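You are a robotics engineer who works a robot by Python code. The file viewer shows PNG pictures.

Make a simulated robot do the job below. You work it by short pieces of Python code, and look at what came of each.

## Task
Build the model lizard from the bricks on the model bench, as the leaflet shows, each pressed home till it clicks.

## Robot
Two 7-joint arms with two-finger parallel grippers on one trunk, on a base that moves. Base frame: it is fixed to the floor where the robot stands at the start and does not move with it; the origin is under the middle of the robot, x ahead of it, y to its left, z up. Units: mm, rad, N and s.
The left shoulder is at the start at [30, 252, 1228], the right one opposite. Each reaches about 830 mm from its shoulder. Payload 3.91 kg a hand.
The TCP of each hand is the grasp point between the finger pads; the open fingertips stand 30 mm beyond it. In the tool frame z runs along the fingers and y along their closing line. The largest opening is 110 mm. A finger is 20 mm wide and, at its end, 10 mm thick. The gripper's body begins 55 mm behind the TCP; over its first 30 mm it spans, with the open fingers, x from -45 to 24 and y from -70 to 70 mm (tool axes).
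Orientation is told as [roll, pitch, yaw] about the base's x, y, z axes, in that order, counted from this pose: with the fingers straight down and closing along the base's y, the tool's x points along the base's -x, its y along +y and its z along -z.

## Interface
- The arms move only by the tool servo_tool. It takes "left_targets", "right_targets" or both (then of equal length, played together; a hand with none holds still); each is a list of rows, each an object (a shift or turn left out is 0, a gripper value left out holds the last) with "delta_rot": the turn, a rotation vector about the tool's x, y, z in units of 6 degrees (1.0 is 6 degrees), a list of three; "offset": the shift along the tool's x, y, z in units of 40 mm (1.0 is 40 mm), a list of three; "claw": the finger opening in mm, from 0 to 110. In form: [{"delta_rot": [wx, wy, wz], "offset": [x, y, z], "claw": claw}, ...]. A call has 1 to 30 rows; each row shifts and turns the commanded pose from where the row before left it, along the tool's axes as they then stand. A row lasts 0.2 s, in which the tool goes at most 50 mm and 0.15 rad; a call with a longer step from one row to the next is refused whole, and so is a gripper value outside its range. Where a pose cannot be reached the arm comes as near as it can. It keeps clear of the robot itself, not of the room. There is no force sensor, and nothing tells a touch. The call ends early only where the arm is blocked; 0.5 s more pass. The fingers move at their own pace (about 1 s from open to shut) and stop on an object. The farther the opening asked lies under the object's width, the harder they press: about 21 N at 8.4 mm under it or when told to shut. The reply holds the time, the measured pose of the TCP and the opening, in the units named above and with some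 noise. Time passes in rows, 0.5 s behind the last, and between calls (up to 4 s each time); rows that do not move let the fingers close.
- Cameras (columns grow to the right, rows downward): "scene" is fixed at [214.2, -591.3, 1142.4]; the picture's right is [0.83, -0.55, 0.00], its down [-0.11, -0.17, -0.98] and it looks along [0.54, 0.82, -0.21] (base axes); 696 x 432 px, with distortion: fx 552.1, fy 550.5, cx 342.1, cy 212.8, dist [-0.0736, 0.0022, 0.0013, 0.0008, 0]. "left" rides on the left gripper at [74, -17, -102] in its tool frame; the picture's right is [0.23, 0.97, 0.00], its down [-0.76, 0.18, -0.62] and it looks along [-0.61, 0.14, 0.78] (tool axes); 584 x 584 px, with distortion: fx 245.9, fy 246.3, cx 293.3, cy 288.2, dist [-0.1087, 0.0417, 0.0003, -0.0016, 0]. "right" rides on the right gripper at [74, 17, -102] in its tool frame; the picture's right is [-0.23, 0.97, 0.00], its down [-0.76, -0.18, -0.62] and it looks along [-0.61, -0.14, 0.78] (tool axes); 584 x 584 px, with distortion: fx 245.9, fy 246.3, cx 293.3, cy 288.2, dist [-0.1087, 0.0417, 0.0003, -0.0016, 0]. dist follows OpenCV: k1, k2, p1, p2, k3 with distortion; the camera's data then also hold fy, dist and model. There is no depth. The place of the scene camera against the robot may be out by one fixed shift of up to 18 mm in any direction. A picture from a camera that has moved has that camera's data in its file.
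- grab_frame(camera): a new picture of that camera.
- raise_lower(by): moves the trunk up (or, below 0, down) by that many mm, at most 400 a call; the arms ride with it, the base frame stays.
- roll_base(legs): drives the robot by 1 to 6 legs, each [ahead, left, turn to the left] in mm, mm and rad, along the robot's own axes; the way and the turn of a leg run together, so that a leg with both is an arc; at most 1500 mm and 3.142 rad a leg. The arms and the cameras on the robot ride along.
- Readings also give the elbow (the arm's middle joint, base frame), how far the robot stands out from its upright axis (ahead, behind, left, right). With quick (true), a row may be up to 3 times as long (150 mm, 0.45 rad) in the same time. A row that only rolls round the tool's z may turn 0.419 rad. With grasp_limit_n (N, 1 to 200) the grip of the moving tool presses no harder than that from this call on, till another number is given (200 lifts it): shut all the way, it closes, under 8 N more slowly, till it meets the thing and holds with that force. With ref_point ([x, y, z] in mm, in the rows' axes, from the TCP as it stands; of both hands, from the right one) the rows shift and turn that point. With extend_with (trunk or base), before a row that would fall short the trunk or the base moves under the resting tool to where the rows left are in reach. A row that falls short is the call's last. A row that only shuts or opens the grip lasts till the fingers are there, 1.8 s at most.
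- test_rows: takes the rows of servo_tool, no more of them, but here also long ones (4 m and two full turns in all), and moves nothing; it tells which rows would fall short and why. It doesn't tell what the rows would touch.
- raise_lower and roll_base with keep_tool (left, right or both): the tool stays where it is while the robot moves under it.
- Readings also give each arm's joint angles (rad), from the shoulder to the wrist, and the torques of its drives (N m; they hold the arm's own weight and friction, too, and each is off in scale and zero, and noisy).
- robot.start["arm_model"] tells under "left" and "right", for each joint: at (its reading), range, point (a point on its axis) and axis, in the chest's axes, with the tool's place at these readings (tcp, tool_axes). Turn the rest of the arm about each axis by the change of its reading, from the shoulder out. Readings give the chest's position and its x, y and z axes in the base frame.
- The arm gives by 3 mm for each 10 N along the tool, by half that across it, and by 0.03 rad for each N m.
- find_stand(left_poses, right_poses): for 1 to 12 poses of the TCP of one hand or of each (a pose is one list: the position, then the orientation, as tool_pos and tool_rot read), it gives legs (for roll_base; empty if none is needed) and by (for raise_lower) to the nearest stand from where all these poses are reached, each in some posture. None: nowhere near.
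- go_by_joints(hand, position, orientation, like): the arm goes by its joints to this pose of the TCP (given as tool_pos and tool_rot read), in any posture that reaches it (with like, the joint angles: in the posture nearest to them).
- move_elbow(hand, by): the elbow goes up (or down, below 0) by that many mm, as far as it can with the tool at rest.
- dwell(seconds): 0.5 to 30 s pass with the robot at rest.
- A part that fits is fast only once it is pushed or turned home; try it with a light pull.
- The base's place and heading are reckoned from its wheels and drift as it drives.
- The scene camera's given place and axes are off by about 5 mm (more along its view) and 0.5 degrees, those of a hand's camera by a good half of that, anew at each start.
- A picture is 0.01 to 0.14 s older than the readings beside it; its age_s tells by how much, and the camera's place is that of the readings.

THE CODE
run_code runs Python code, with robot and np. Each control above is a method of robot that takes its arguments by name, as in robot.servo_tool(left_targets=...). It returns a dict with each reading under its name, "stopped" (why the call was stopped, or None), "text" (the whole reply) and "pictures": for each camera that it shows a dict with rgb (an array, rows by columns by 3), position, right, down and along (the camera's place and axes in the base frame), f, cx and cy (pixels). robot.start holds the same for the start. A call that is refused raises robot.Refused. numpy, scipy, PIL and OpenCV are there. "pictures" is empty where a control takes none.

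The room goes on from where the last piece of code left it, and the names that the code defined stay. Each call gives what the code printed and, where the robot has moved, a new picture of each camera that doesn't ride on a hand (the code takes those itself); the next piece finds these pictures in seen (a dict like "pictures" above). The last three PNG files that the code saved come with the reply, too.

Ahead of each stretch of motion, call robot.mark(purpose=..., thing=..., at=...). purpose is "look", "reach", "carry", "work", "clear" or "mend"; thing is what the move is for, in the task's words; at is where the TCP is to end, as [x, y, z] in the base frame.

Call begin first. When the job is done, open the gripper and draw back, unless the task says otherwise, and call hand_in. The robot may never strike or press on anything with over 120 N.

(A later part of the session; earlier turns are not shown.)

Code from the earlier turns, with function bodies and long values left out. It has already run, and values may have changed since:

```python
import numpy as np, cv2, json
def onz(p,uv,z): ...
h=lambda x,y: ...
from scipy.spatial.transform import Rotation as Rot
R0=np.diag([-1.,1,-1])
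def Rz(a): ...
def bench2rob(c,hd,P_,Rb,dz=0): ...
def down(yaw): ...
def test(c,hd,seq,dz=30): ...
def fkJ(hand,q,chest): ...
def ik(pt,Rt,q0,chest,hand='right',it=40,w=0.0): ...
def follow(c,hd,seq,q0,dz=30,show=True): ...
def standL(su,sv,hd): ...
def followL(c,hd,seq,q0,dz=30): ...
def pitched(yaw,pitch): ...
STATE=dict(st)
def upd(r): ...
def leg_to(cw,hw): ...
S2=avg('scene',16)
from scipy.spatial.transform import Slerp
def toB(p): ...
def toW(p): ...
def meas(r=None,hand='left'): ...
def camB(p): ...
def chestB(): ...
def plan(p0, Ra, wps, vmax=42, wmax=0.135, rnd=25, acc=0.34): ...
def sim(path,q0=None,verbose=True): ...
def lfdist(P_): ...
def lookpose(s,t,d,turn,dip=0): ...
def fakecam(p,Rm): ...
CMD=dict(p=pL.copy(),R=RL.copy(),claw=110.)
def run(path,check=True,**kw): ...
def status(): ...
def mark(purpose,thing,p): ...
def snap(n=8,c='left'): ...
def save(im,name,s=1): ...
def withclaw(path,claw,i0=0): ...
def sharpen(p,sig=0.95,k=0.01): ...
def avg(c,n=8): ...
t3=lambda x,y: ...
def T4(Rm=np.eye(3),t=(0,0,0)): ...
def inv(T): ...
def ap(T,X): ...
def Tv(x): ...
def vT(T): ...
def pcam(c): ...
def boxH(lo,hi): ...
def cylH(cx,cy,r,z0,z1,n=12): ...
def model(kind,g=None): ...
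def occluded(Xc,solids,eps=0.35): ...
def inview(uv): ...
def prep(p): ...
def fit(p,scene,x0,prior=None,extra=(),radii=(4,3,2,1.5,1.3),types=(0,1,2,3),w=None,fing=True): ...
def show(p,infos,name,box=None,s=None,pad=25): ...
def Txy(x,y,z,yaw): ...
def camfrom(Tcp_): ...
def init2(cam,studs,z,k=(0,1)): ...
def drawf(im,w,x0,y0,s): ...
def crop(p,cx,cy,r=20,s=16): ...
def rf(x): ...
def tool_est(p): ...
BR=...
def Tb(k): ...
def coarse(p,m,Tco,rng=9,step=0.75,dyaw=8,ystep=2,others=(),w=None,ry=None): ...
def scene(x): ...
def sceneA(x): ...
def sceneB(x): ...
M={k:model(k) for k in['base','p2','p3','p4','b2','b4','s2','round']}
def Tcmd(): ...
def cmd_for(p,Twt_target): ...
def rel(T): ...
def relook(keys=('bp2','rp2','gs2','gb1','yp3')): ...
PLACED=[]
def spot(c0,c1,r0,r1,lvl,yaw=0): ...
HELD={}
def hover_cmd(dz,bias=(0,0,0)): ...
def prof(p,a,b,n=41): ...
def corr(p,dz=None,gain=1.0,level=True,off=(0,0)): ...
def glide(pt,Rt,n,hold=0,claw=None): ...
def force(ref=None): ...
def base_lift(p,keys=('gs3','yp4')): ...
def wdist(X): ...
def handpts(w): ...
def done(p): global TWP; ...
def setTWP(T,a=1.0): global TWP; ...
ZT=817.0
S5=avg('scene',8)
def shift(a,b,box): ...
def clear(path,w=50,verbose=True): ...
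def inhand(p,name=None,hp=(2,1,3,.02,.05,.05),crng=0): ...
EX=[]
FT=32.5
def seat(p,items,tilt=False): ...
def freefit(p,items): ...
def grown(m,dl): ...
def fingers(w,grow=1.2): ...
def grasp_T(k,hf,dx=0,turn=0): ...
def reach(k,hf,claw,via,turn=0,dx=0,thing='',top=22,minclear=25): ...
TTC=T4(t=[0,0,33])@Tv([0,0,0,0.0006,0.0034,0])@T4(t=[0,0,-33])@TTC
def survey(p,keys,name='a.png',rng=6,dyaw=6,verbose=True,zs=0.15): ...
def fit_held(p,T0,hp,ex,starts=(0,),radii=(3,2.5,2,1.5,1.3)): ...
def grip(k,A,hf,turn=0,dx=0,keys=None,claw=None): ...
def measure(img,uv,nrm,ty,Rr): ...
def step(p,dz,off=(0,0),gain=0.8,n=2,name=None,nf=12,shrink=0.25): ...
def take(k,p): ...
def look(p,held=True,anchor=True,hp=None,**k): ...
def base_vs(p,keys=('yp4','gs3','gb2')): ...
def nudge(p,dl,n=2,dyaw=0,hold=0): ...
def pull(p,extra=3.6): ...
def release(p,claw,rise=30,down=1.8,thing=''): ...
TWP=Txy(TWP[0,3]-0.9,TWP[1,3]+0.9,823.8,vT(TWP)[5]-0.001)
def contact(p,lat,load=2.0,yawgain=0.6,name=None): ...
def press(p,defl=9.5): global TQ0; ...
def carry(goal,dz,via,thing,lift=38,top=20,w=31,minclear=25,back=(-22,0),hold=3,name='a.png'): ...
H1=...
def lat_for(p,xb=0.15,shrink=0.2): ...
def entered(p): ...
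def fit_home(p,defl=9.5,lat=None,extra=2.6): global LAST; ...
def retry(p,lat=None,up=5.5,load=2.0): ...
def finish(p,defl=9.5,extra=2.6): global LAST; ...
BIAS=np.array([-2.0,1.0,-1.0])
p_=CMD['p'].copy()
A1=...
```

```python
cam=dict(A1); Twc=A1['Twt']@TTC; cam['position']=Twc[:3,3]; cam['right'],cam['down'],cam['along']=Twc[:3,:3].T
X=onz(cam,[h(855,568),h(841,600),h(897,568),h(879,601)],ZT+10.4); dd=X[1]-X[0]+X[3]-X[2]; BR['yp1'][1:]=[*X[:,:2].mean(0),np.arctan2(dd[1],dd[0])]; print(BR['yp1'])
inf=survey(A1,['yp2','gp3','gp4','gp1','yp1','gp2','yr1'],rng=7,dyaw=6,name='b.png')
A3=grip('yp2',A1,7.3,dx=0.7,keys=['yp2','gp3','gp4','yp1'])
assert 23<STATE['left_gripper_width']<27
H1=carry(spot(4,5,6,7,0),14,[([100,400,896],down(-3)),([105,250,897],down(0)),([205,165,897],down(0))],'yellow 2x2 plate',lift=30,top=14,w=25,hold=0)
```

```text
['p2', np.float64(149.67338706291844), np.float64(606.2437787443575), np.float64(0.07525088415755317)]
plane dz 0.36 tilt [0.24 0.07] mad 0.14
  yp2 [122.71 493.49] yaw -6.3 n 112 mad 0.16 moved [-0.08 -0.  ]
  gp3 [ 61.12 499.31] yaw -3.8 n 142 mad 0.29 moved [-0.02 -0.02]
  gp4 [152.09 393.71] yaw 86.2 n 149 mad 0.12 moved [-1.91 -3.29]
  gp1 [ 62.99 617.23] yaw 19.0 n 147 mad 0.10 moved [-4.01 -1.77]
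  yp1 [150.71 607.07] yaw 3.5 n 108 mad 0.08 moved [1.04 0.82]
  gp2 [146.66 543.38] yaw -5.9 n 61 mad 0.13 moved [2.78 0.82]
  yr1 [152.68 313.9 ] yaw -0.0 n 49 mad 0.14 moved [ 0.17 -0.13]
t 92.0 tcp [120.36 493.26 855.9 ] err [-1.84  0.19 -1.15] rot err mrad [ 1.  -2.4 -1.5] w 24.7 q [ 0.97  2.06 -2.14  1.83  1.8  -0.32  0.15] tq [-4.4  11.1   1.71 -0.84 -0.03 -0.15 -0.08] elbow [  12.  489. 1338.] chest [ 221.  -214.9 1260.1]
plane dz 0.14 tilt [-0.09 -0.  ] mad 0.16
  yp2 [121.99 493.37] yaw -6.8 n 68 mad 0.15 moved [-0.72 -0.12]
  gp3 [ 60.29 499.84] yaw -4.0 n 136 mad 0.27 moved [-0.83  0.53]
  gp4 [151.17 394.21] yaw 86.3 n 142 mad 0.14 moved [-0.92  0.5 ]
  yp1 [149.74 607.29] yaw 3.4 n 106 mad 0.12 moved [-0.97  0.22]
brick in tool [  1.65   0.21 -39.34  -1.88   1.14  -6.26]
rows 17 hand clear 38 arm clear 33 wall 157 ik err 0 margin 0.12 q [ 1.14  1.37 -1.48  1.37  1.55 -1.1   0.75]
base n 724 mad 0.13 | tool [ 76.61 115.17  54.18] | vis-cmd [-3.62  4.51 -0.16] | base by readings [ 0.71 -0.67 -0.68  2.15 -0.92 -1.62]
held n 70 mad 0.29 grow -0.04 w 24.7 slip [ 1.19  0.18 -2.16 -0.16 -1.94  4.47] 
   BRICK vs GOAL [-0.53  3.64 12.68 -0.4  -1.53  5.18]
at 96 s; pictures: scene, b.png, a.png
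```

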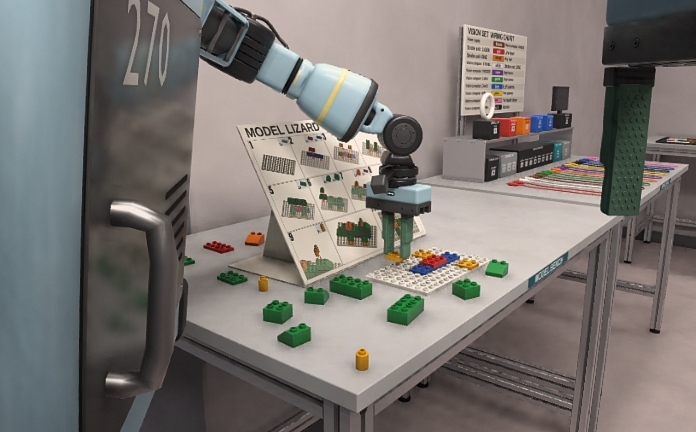

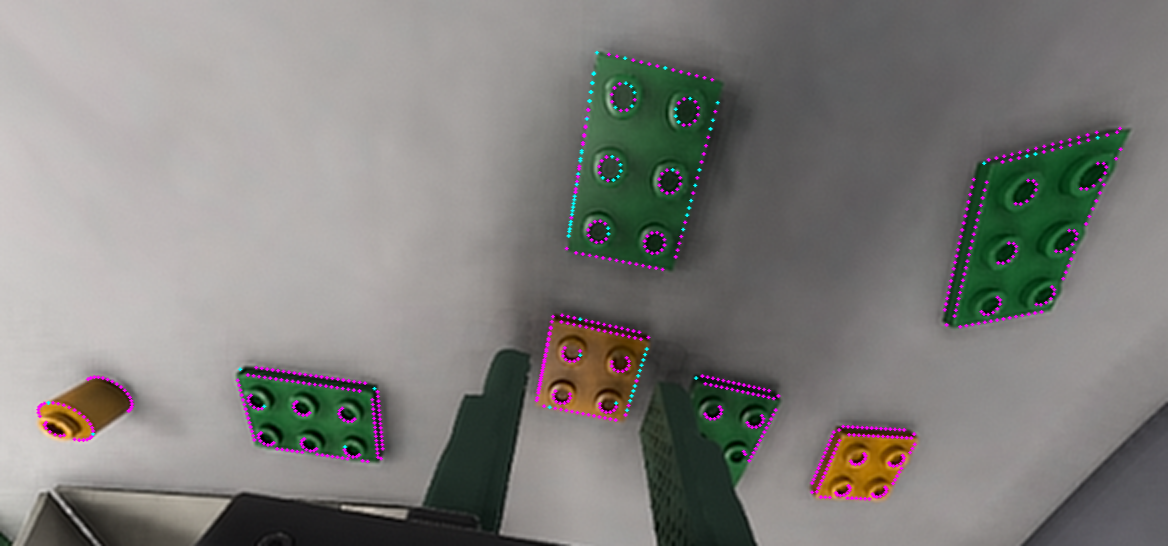

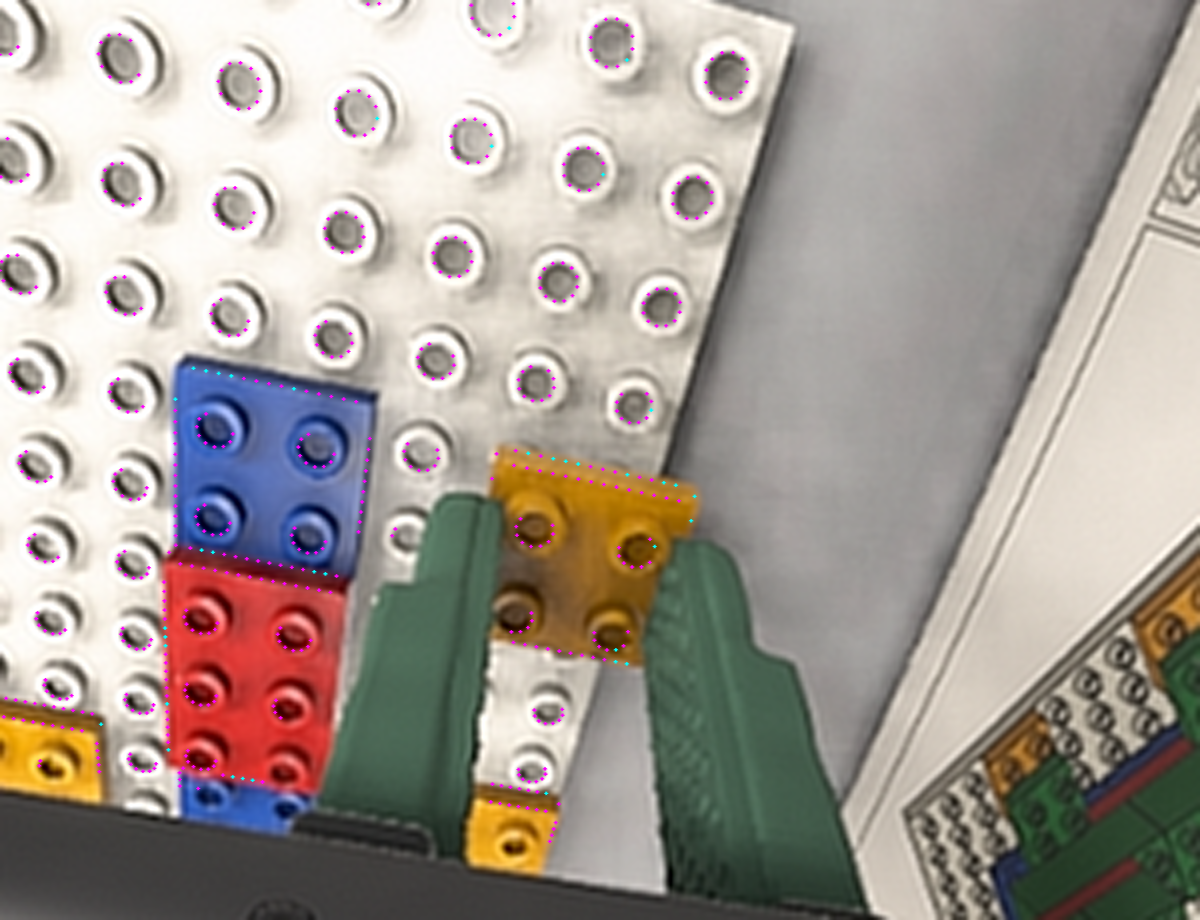

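```python
def fit_held(p,T0,hp,ex,starts=(0,),radii=(3,2.5,2,1.5,1.3)):
    m=M[HELD['kind']]; Cc=inv(TTC)
    if len(starts)>1:
        T1=TTC@coarse(p,m,Cc@T0,rng=4,step=0.4,dyaw=0,ry=0.8,others=ex); dv=(inv(T0)@T1)[:3,3]
        if np.hypot(*dv[:2])>1.0: print('!!! held piece has shifted in the picture by',dv); T0=T1
    y,inf2=fit(p,lambda y:[(grown(m,y[6]),Cc@T0@Tv(y))],[0,0,0,0,0,0,0],prior=list(hp)+[0.1],extra=ex,radii=radii)
    return T0@Tv(y),inf2,y[6]
H2=look(snap(12),name=None,starts=(0,1),rng=4.5)
def nudge(p,dl,n=2,yawgain=0.7,hold=0,name=None):
    cp_,cR_=corr(p); R_=Slerp([0,1],Rot.from_matrix(np.array([CMD['R'],cR_])))(yawgain).as_matrix()
    run(glide(CMD['p']+np.array(dl,float),R_,n,hold=hold)); p2=look(snap(12),name=name,verbose=False,rng=4.5)
    act=TWP[:3,:3]@(p2['Tpt'][:3,3]-p['Tpt'][:3,3]); print('cmd',np.array(dl,float),'act',act,'-> e',p2['e'],'vis-cmd',p2['Twt'][:3,3]-p2['cmd'],'held mad ok' ); EX.append((np.array(dl,float),act)); return p2
def approach(p,dz=7.5,trust=0.35,off=(0,0),**k):
    lat=lat_for(p,shrink=0)+np.array(off); dev=(p['Twt'][:3,3]-p['cmd'])-BIAS
    dl=np.r_[lat+(1-trust)*dev[:2],dz-p['e'][2]+(1-trust)*dev[2]]; return nudge(p,dl,**k)
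H3=approach(H2,8.0)
```

```text
base n 723 mad 0.13 | tool [ 76.61 115.17  54.17] | vis-cmd [-3.62  4.51 -0.16] | base by readings [ 0.71 -0.67 -0.66  2.07 -0.84 -1.61]
held n 73 mad 0.32 grow -0.09 w 24.7 slip [-0.01 -0.03 -0.01  0.01  0.09  2.44] 
   BRICK vs GOAL [-1.72  3.43 14.82 -0.15  0.43  3.14]
cmd [ 0.74 -1.19 -6.28] act [ 1.27 -2.63 -6.11] -> e [-0.41  0.88  8.73  1.06 -2.25  4.28] vis-cmd [-3.09  3.08  0.01] held mad ok
at 97 s; pictures: scene
```

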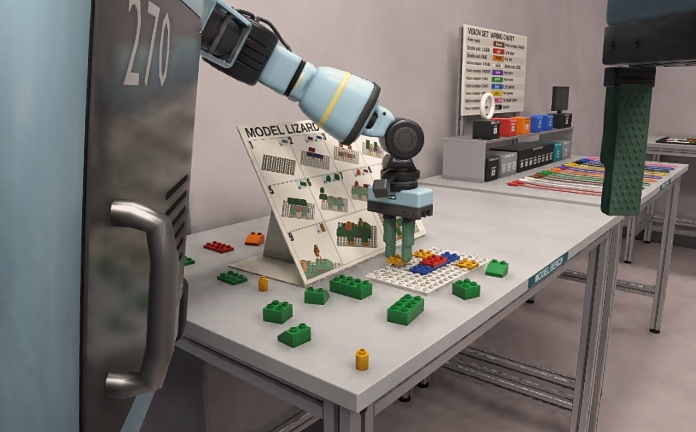

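```python
ok=fit_home(H3,9.0,lat=np.array([0.35,-0.5]))
```

```text
lateral [ 0.35 -0.5 ]
base n 680 mad 0.13 | tool [ 79.19 110.21  43.18] | vis-cmd [-2.24  1.19  2.85] | base by readings [ 0.49 -1.12 -0.65  1.13  0.02 -2.48]
held n 75 mad 0.21 grow 0.08 w 24.7 slip [-0.19 -0.07  0.    0.27  0.11  4.3 ] 
   BRICK vs GOAL [ 0.71 -1.52  3.85  1.23 -0.18  6.81]
NOT ENTERED
at 98 s; pictures: scene
```

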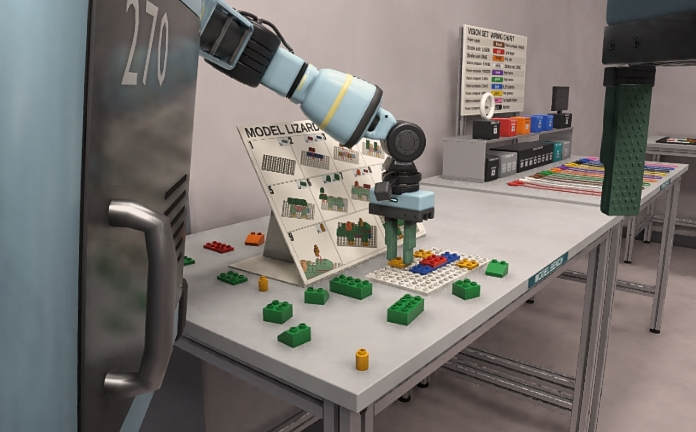

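```python
BIAS=np.array([-2.2,1.15,-0.7])
ok=finish(retry(LAST,lat=np.array([-0.6,1.45])),9.0)
```

```text
retry lateral [-0.6   1.45]
base n 664 mad 0.14 | tool [ 78.56 111.71  42.26] | vis-cmd [-2.24  1.25  1.39] | base by readings [ 1.26 -0.53 -0.37  1.38 -3.56 -2.83]
held n 75 mad 0.21 grow 0.14 w 24.7 slip [-0.08 -0.06  0.   -0.11 -4.02  1.93] 
   BRICK vs GOAL [ 0.23 -0.01  2.93  1.31 -5.47 -3.59]
press: tool [ 78.64 111.8   38.97] dropped 3.30 vis-cmd [-2.16  1.33  8.64] F 13.9 w 25.0 brick [ 0.23 -0.02 -0.37 -1.73 -1.61 -3.02]
  seat yp2 dz -0.01 tilt [ 0. -0.] sd 0.07 n 75 mad 0.15
pull: hand moved against base [-0.    0.02 -0.18] base by readings [-0.67  1.09  2.2   0.78  2.9  -6.18] brick [ 0.16  0.04 -0.18 -0.63 -2.67 -1.7 ] F -8.4
at 101 s; pictures: scene
```

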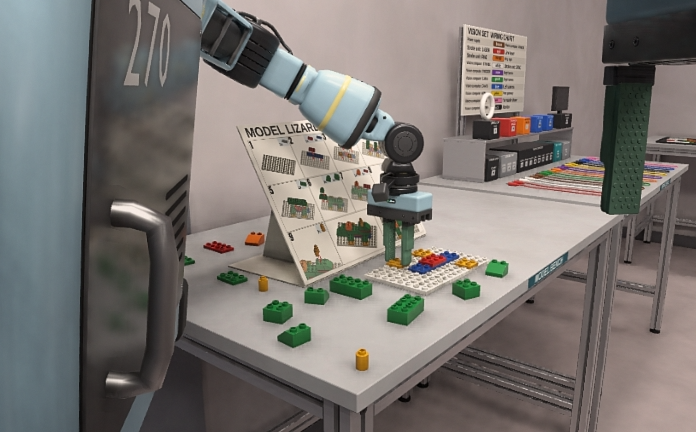

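```python
def carry(goal,dz,via,thing,lift=38,top=28,w=31,minclear=25,name='a.png'):
    HELD['goal']=goal; HELD['thing']=thing; hp_,hR=hover_cmd(dz,bias=-BIAS)
    wps=([(CMD['p']+[0,0,lift],CMD['R'])] if lift else [])+[(np.array(v[0],float),v[1] if len(v)>1 else hR) for v in via]+[(hp_+[0,0,top],hR),(hp_+[0,0,top-6],hR)]
    path=plan(CMD['p'],CMD['R'],wps,rnd=20)+[(hp_+[0,0,(top-6)*f],hR,None) for f in(0.62,0.32,0.11,0)]
    if clear(path,w)<minclear: raise RuntimeError('too near')
    mark('carry',thing,hp_+BIAS-[0,0,dz]); run(path); return look(snap(12),starts=(0,1),name=name,rng=4.5)
release(LAST,38,down=2.4,thing='yellow 2x2 plate')
p_=CMD['p'].copy()
A1=reach('yp1',18,38,[(p_+[0,0,26],CMD['R']),([205,160,894],down(0)),([105,250,893],down(0)),([98,420,890],),([145,595,890],)],thing='yellow 2x2 plate',top=16)
inf=survey(A1,['yp1','gp1','gp2'],rng=5,dyaw=4)
print('tool vs wanted',rel(inv(grasp_T('yp1',18))@A1['Twt'])); save(prep(A1)['sh'][:380],'b.png',2)
```

```text
rows 20 hand clear 38 arm clear 38 wall 43 ik err 0 margin 0.14 q [ 1.32  2.11 -2.3   1.38  2.2  -0.64 -0.31]
t 106.7 tcp [150.68 610.28 866.3 ] err [-1.26  4.14 -1.9 ] rot err mrad [-0.2  3.  -1. ] w 37.7 q [ 1.38  2.13 -2.32  1.36  2.16 -0.67 -0.31] tq [-7.13  5.69  3.48 -2.22 -0.06 -0.11 -0.11] elbow [ -28.  515. 1290.] chest [ 219.8 -214.4 1259.9]
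plane dz -0.03 tilt [ 0.05 -0.04] mad 0.19
  yp1 [149.2  606.16] yaw 3.2 n 94 mad 0.15 moved [-0.54 -1.13]
  gp1 [ 61.82 616.31] yaw 19.1 n 155 mad 0.21 moved [-1.17 -0.92]
  gp2 [145.25 542.74] yaw -5.9 n 156 mad 0.20 moved [-1.42 -0.64]
tool vs wanted [-1.7   4.29  0.47  0.33  1.59 -4.85]
at 107 s; pictures: scene, a.png, b.png
```

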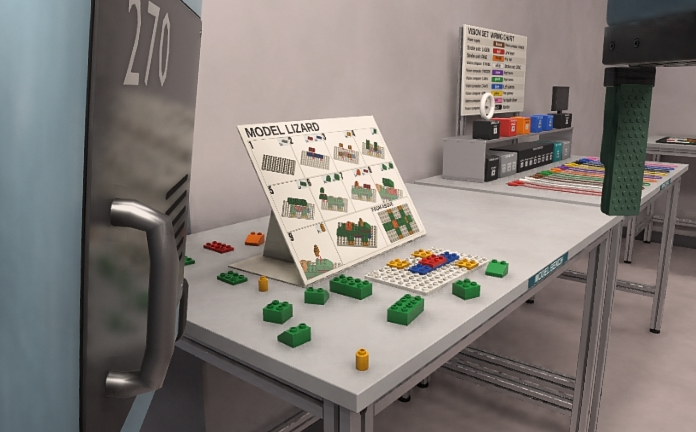

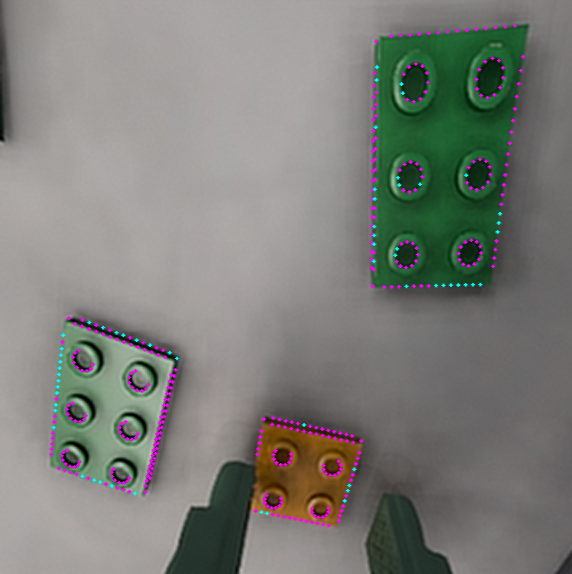

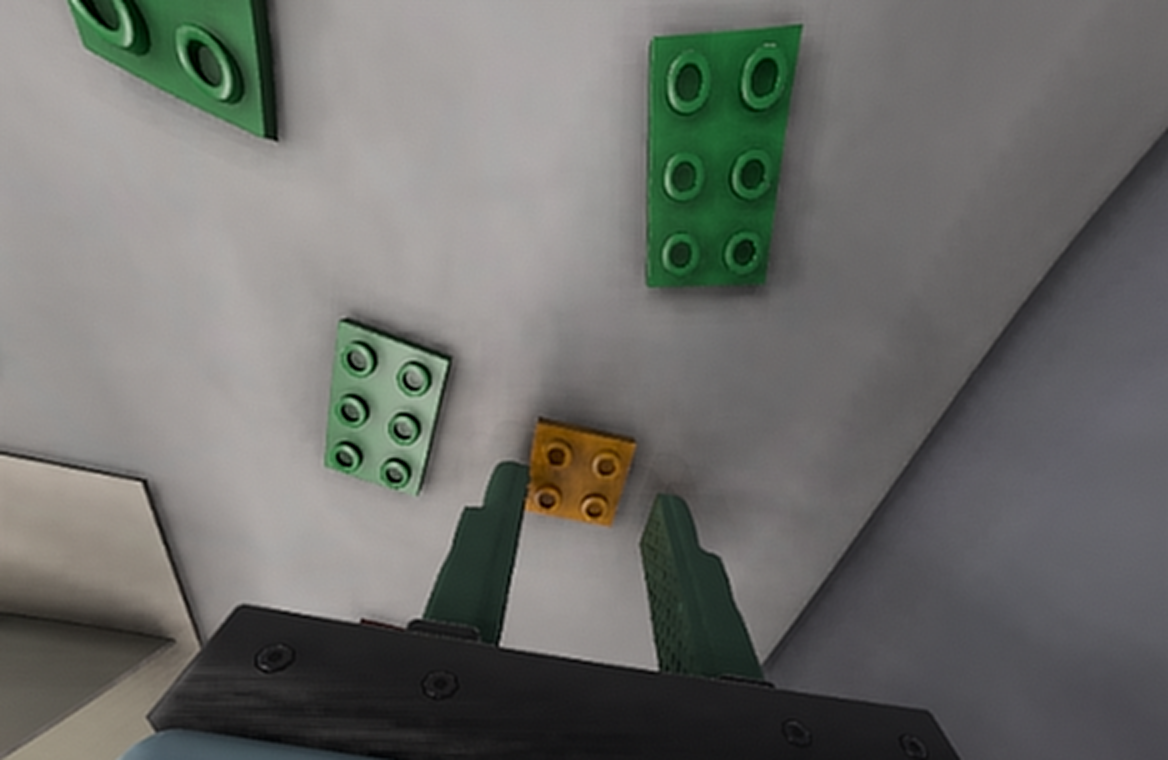

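```python
def track(p,keys):
    c=inv(TTC); sc=lambda x:[(M[BR[k][0]],c@inv(Tv(x))@inv(A1['Twt'])@Tb(k)) for k in keys]
    x,inf=fit(p,sc,[0]*6,prior=[5,5,.3,.0005,.0005,.01],radii=(6,5,4,3,2,1.5,1.3)); return A1['Twt'][:3,:3]@x[:3]
for i in range(3):
    upd(robot.dwell(seconds=0.5)); p=snap(6); print(STATE['time'],track(p,['yp1','gp1','gp2']),meas()[0]-CMD['p'],STATE['chest position'])
```

```text
107.2 [-0.02 -0.11  0.11] [-1.42  3.98 -1.7 ] [219.8, -214.4, 1259.9]
107.7 [-0.07 -0.16  0.15] [-1.42  3.98 -1.6 ] [219.8, -214.4, 1259.9]
108.2 [-0.07 -0.13  0.15] [-1.42  3.98 -1.6 ] [219.8, -214.4, 1259.9]
at 108 s; pictures: scene
```

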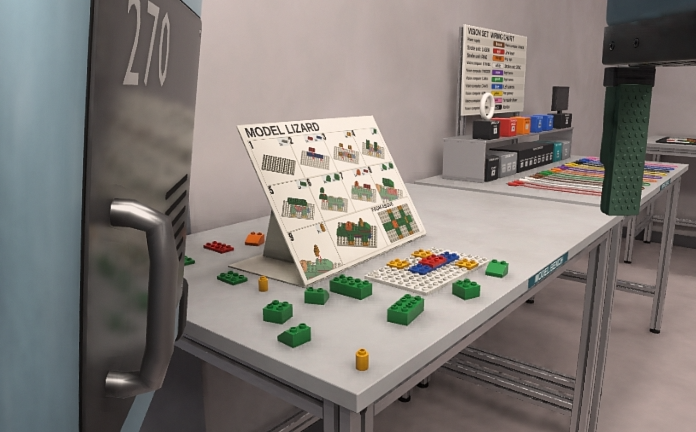

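```python
def grip(k,A,hf,turn=0,dx=0,keys=None,claw=None,trust=0.4):
    gp,gR=cmd_for(A,grasp_T(k,hf,dx,turn)); dev=tool_est(A)[:3,3]-A['cmd']-BIAS; gp=gp+(1-trust)*dev*[1,1,0.6]; dz=CMD['p'][2]-gp[2]
    path=plan(CMD['p'],CMD['R'],[(gp+[0,0,dz*0.6],gR),(gp,gR)],vmax=10,rnd=4,acc=0.4)
    run(withclaw(path,claw)+[(gp,gR,claw),(gp,gR,0)]); print('w',STATE['left_gripper_width'])
    A3=snap(12); survey(A3,keys or [k],rng=4,dyaw=3,name=None); take(k,A3)
    print('brick in tool',rel(T4(Rz(np.radians(turn))@R0)@HELD['T'])); return A3
A3=grip('yp1',A1,7.4,dx=0.4,keys=['yp1','gp1','gp2'])
assert 23<STATE['left_gripper_width']<27
H1=carry(spot(4,5,0,1,0),9,[([98,420,896],down(0)),([105,250,897],down(0)),([205,150,899],down(0))],'yellow 2x2 plate',lift=30,w=25)
```

```text
w 25.0
plane dz -0.02 tilt [ 0.01 -0.08] mad 0.19
  yp1 [149.51 606.69] yaw 2.7 n 78 mad 0.17 moved [0.31 0.54]
  gp1 [ 62.32 617.2 ] yaw 19.1 n 156 mad 0.14 moved [0.49 0.9 ]
  gp2 [145.7  543.55] yaw -5.9 n 158 mad 0.24 moved [0.45 0.82]
brick in tool [ -0.19   0.2  -39.97  -1.91   1.13  -3.18]
rows 24 hand clear 43 arm clear 38 wall 46 ik err 0 margin 0.13 q [ 1.12  1.16 -1.34  1.31  1.43 -1.21  0.89]
base n 676 mad 0.13 | tool [78.35 14.71 49.19] | vis-cmd [-4.01  0.17 -0.49] | base by readings [ 0.51  1.12 -0.13 -2.15  1.75 -7.2 ]
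held n 74 mad 0.26 grow 0.08 w 25.0 slip [-0.12 -0.08 -0.   -0.34 -2.9   3.92] 
   BRICK vs GOAL [-1.7  -1.08  9.21  0.21 -8.14 12.31]
at 115 s; pictures: scene, a.png
```

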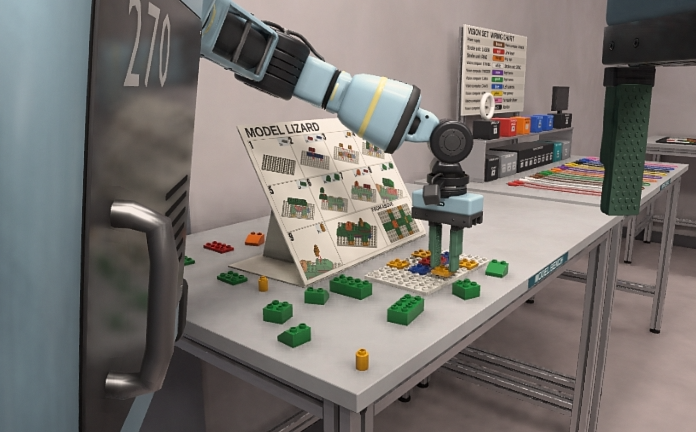

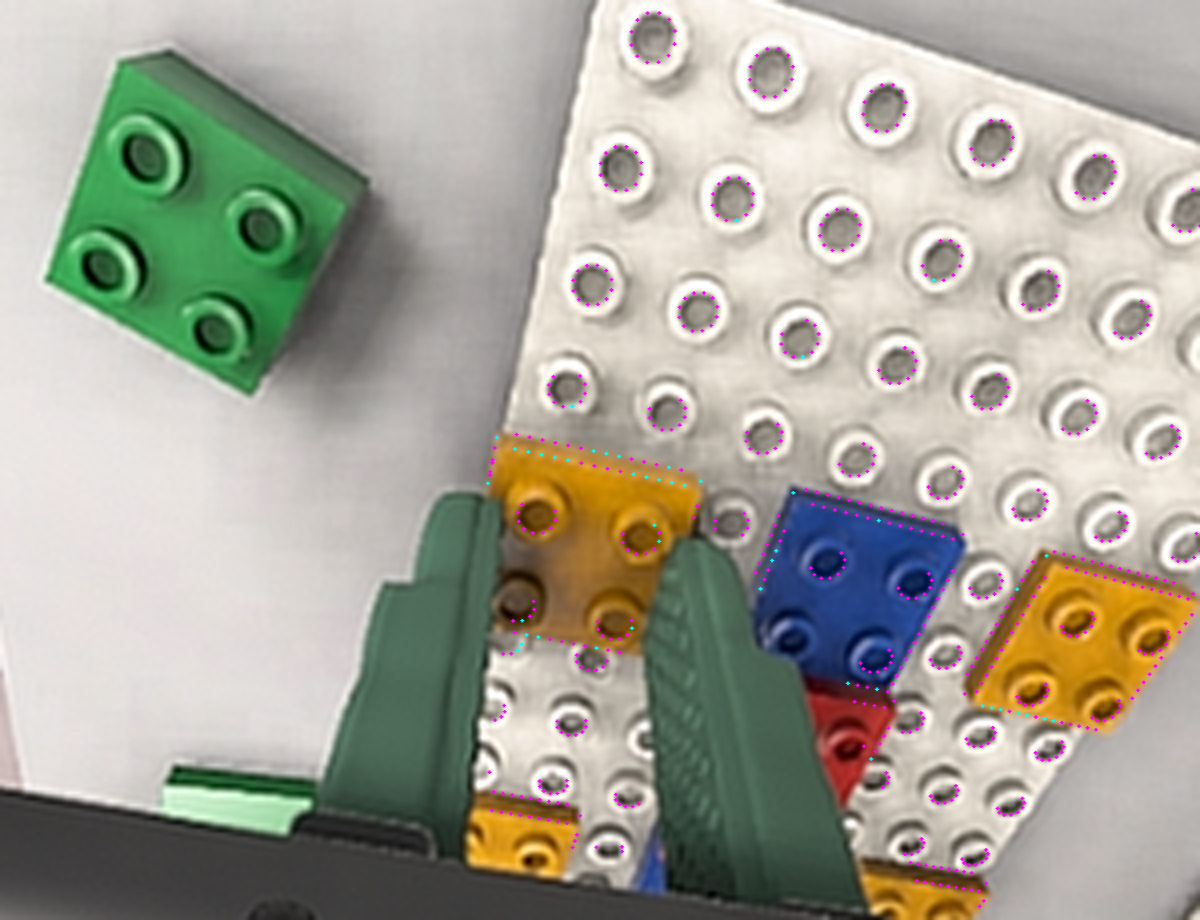

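```python
H2=nudge(H1,[0.3,1.2,-2.7],n=4)
```

```text
cmd [ 0.3  1.2 -2.7] act [ 1.25  1.97 -3.79] -> e [-0.59  1.01  5.42  0.8  -6.45  0.15] vis-cmd [-3.06  0.95 -1.58] held mad ok
at 116 s; pictures: scene
```

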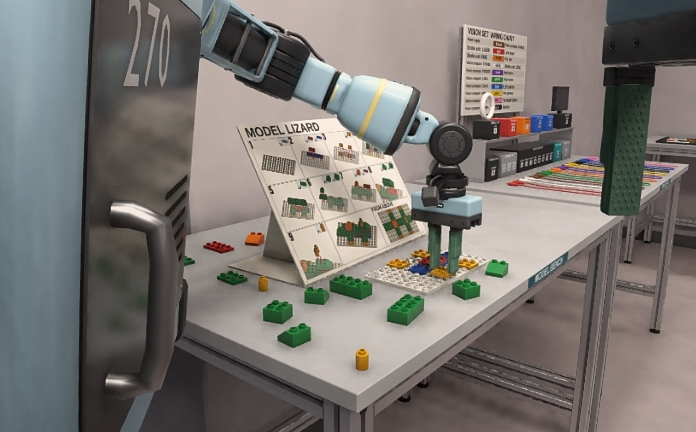

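```python
def contact(p,lat,load=2.0,yawgain=0.6,name=None):
    cp_,cR_=corr(p); cR_=Slerp([0,1],Rot.from_matrix(np.array([CMD['R'],cR_])))(yawgain).as_matrix()
    z=p['e'][2]; c=CMD['p']+np.r_[lat,0]; zs=[z_ for z_ in(11,8.5,6.7,5.3,4.2,2.8) if z_<z-0.6]+[3.0-load]
    if z<6.8: zs=[z]+zs
    mark('work',HELD.get('thing','brick'),c+BIAS-[0,0,z])
    run([(c+[0,0,z_-z],cR_,None) for z_ in zs]); return look(snap(12),name=name)
ok=fit_home(H2,9.0,lat=np.array([0.35,-0.9]))
```

```text
lateral [ 0.35 -0.9 ]
base n 672 mad 0.12 | tool [80.28 15.74 42.71] | vis-cmd [-2.71  0.86  0.15] | base by readings [ 1.06 -0.98  0.23 -5.7   1.72 -4.19]
held n 80 mad 0.24 grow 0.11 w 25.0 slip [-0.13 -0.07 -0.   -0.62 -2.54  4.49] 
   BRICK vs GOAL [ 0.1  -0.03  2.73  0.2  -4.84  2.52]
press: tool [80.38 15.87 39.13] dropped 3.57 vis-cmd [-2.6   0.99  8.16] F 17.6 w 25.0 brick [ 0.35 -0.03 -0.83 -5.07 -1.93 -1.61]
  seat yp1 dz -0.22 tilt [ 0. -0.] sd 0.08 n 81 mad 0.18
pull: hand moved against base [ 0.09  0.02 -0.31] base by readings [ 1.17  0.1   1.58 -4.4   3.24 -6.7 ] brick [ 0.2  -0.03 -0.3  -0.16 -3.71 -2.07] F -2.1
at 119 s; pictures: scene
```

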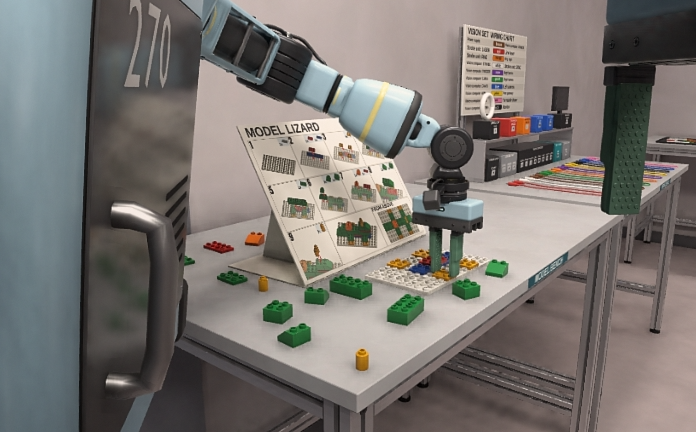

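```python
LEAN=[0.]
def grasp_T(k,hf,dx=0,turn=0): return Tb(k)@T4(Rz(np.radians(turn))@R0,[0,0,hf])@T4(t=[dx,0,0])@Tv([0,0,0,0,-np.radians(LEAN[0]),0])@T4(t=[0,0,-FT])
def corr(p,dz=None,gain=1.0,level=True,off=(0,0)):
    e=inv(HELD['goal'])@p['Tpb']; yaw=np.arctan2(e[1,0],e[0,0]); Rg=HELD['goal'][:3,:3]
    dp=Rg@(np.array([off[0],off[1],e[2,3] if dz is None else dz])-e[:3,3]); c=p['Tpb'][:3,3]
    z=(p['Tpt']@HELD['T0'])[:3,2]; Rr=Rz(-yaw)@cv2.Rodrigues(np.cross(z,[0,0,1.])*0.6)[0]
    D=T4(t=c+gain*dp)@T4(Rr)@T4(t=-c)
    T=T4(p['cR'],p['cmd'])@inv(p['Tpt'])@D@p['Tpt']; return T[:3,3],T[:3,:3]
release(LAST,60,down=2.0,thing='yellow 2x2 plate')
TWP=TWP@Txy(0.7,0.1,0,-0.005); BIAS=np.array([-1.9,0.8,-0.8])
LEAN[0]=10; p_=CMD['p'].copy()
T=grasp_T('gp4',20,6,-90); print(T[:3,3],T[:3,2])
A1=reach('gp4',20,60,[(p_+[0,0,28],CMD['R']),([205,140,894],down(0)),([100,250,893],),([100,370,888],)],turn=-90,dx=6,thing='green 2x3 plate',top=8,minclear=18)
inf=survey(A1,['gp4'],rng=5,dyaw=4)
print('tool vs wanted',rel(inv(grasp_T('gp4',20,6,-90))@A1['Twt'])); save(prep(A1)['sh'],'b.png',2)
```

```text
[139.55 394.97 869.01] [ 0.17 -0.01 -0.98]
rows 15 hand clear 25 arm clear 29 wall 180 ik err 0 margin 0.05 q [ 0.73  2.01 -1.88  2.12  0.59 -0.31  1.55]
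t 123.8 tcp [138.33 396.93 868.7 ] err [-3.12  2.77 -1.11] rot err mrad [ 0.1  1.5 -2.1] w 59.6 q [ 0.75  2.02 -1.9   2.12  0.58 -0.31  1.55] tq [-1.39 13.4   1.22  1.16 -0.1  -0.23 -0.09] elbow [  43.  470. 1347.] chest [ 219.8 -213.7 1261.3]
plane dz -0.00 tilt [-0.01 -0.01] mad 0.11
  gp4 [151.88 394.91] yaw 86.2 n 126 mad 0.11 moved [0.71 0.7 ]
tool vs wanted [ 1.56  1.09 -0.03 -0.14  0.96  0.26]
at 124 s; pictures: scene, a.png, b.png
```

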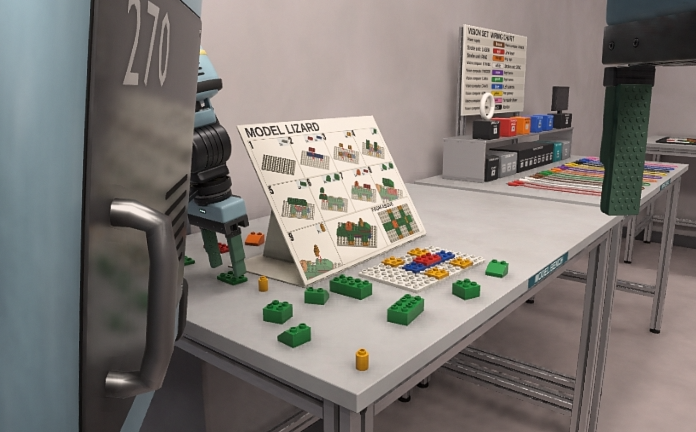

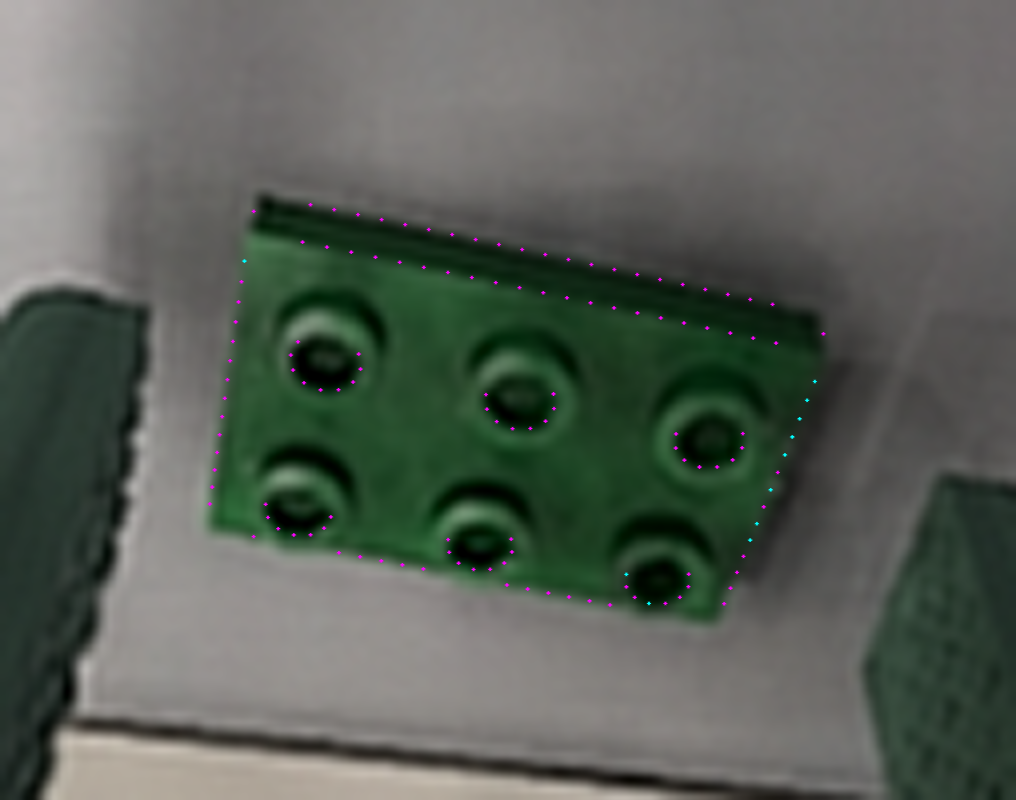

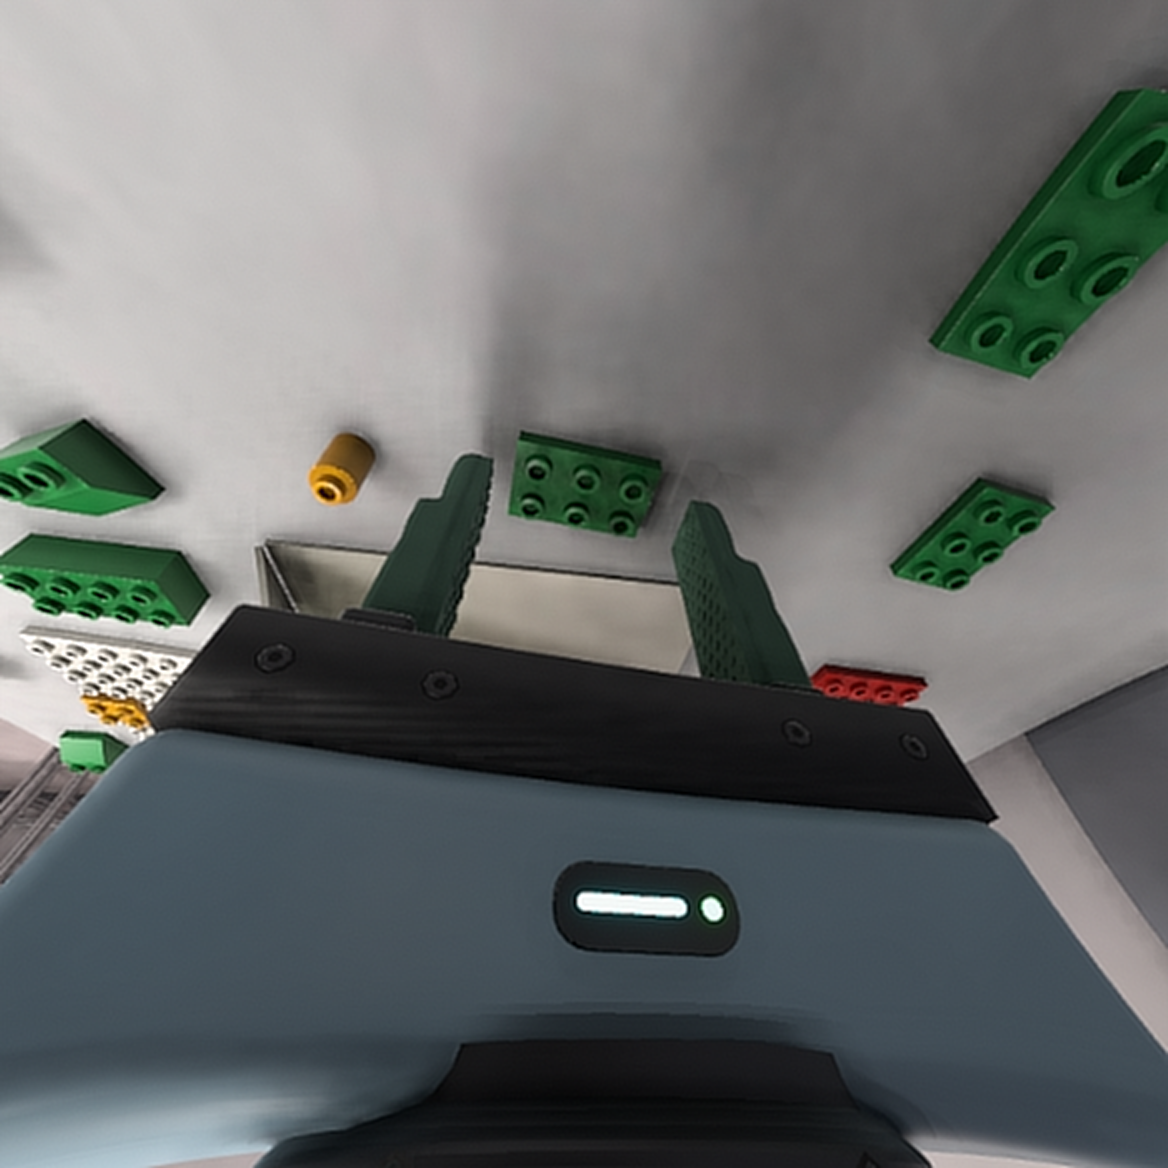

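```python
A3=grip('gp4',A1,3.9,turn=-90,dx=6,keys=['gp4','yr1'],claw=58)
assert 45<STATE['left_gripper_width']<49
p_=CMD['p'].copy()
H1=carry(spot(4,5,4,6,1,90),14,[(p_+[-12,0,24],CMD['R']),([100,350,892],),([100,250,895],),([205,160,899],)],'green 2x3 plate',lift=0,top=20,w=48,minclear=18)
def ew(p): return (TWP@HELD['goal'])[:2,:2]@p['e'][:2]
print('offset u,v',ew(H1))
```

```text
w 47.1
plane dz -0.03 tilt [ 0.03 -0.03] mad 0.17
  gp4 [151.43 393.23] yaw 86.0 n 99 mad 0.15 moved [-0.46 -1.68]
  yr1 [152.05 314.56] yaw -0.0 n 49 mad 0.20 moved [-0.63  0.66]
brick in tool [  0.29  -4.89 -36.03 172.94   0.98  -3.75]
rows 18 hand clear 31 arm clear 35 wall 176 ik err 0 margin 0.04 q [ 1.13  1.4  -1.5   1.56  1.31 -0.98  1.01]
base n 524 mad 0.18 | tool [66.13 87.59 53.64] | vis-cmd [-4.76  0.83 -2.21] | base by readings [ -0.65   3.44  -0.34   0.44   0.14 -40.64]
held n 98 mad 0.36 grow -0.15 w 47.1 slip [-0.16 -0.01 -0.01  1.59 -1.74 -8.68] 
   BRICK vs GOAL [ 0.18  2.85 12.58  1.39 -1.96 26.4 ]
offset u,v [-2.85  0.26]
at 130 s; pictures: scene, a.png
```

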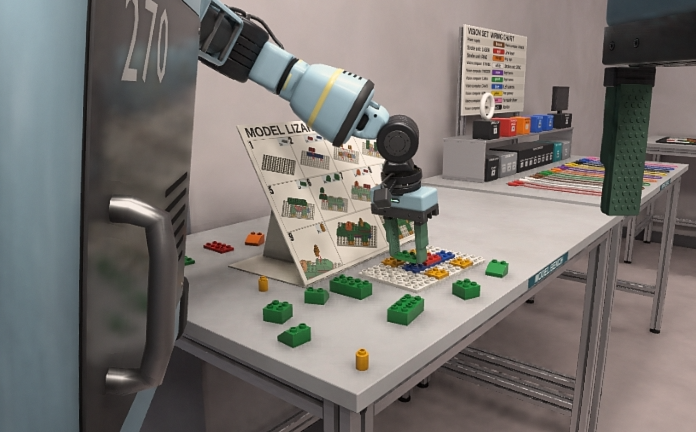

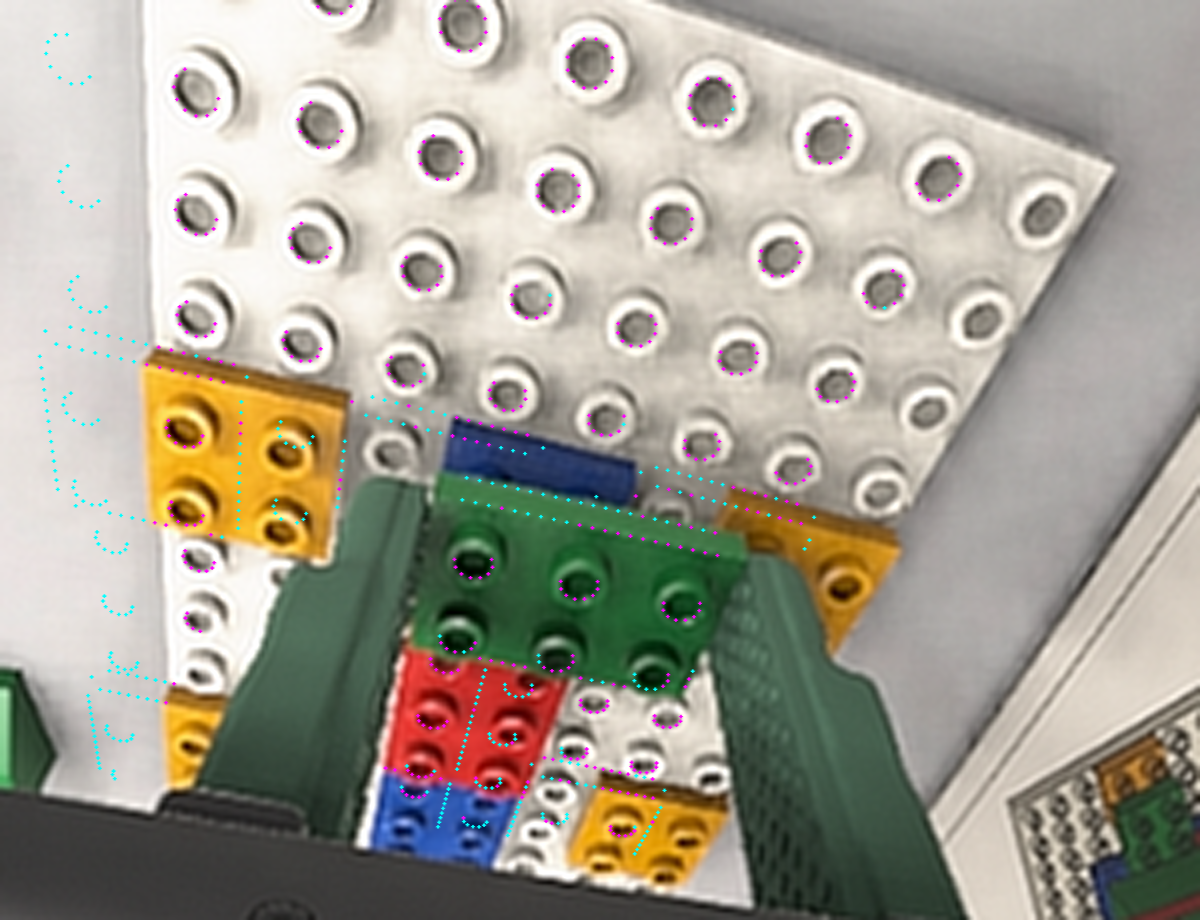

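```python
TWPold=TWP.copy(); T=H1['TWP']@T4(t=[0,16,0]); TWP=Txy(T[0,3],T[1,3],TWP[2,3],vT(T)[5]); print(rel(inv(TWPold)@TWP), 'centre moved',ap(TWP,[[112,64,0]])-ap(TWPold,[[112,64,0]]))
H1=look(snap(12),name='a.png',rng=3); print('offset u,v',ew(H1))
S6=avg('scene',10); save(np.vstack([S5['rgb'][225:385,215:525],S6['rgb'][225:385,215:525]]),'b.png',4)
print('leaflet',shift(S2,S6,(250,125,340,200)))
for n,k,T in PLACED: seat(H1,[(n,k,T)])
```

```text
[  0.    19.43   0.     0.     0.   -40.64] centre moved [[ 2.93 14.74  0.  ]]
base n 671 mad 0.14 | tool [66.09 71.64 53.67] | vis-cmd [-1.91  1.48 -2.18] | base by readings [-0.    0.01 -0.41  1.48  0.7  -0.07]
held n 97 mad 0.37 grow -0.14 w 47.1 slip [-0.18  0.01 -0.01  1.53 -1.73 -9.7 ] 
   BRICK vs GOAL [-15.83   2.88  12.62   0.79  -0.9   25.44]
offset u,v [ -3.97 -15.59]
leaflet [-0.04 -0.01]
  seat bp2 dz -0.25 tilt [0. 0.] sd 0.14 n 23 mad 0.15
  seat bp1 dz 0.35 tilt [-0.  0.] sd 0.12 n 23 mad 0.12
  seat rp2 dz -0.13 tilt [ 0. -0.] sd 0.08 n 63 mad 0.26
  seat yp4 dz 0.29 tilt [-0.  0.] sd 5.00 n 1 mad 0.24
  seat yp3 dz 0.37 tilt [0. 0.] sd 0.07 n 77 mad 0.18
  seat yp2 dz -0.09 tilt [-0.  0.] sd 0.08 n 49 mad 0.16
  seat yp1 dz 0.09 tilt [-0.  0.] sd 0.06 n 93 mad 0.22
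at 130 s; pictures: a.png, b.png
```

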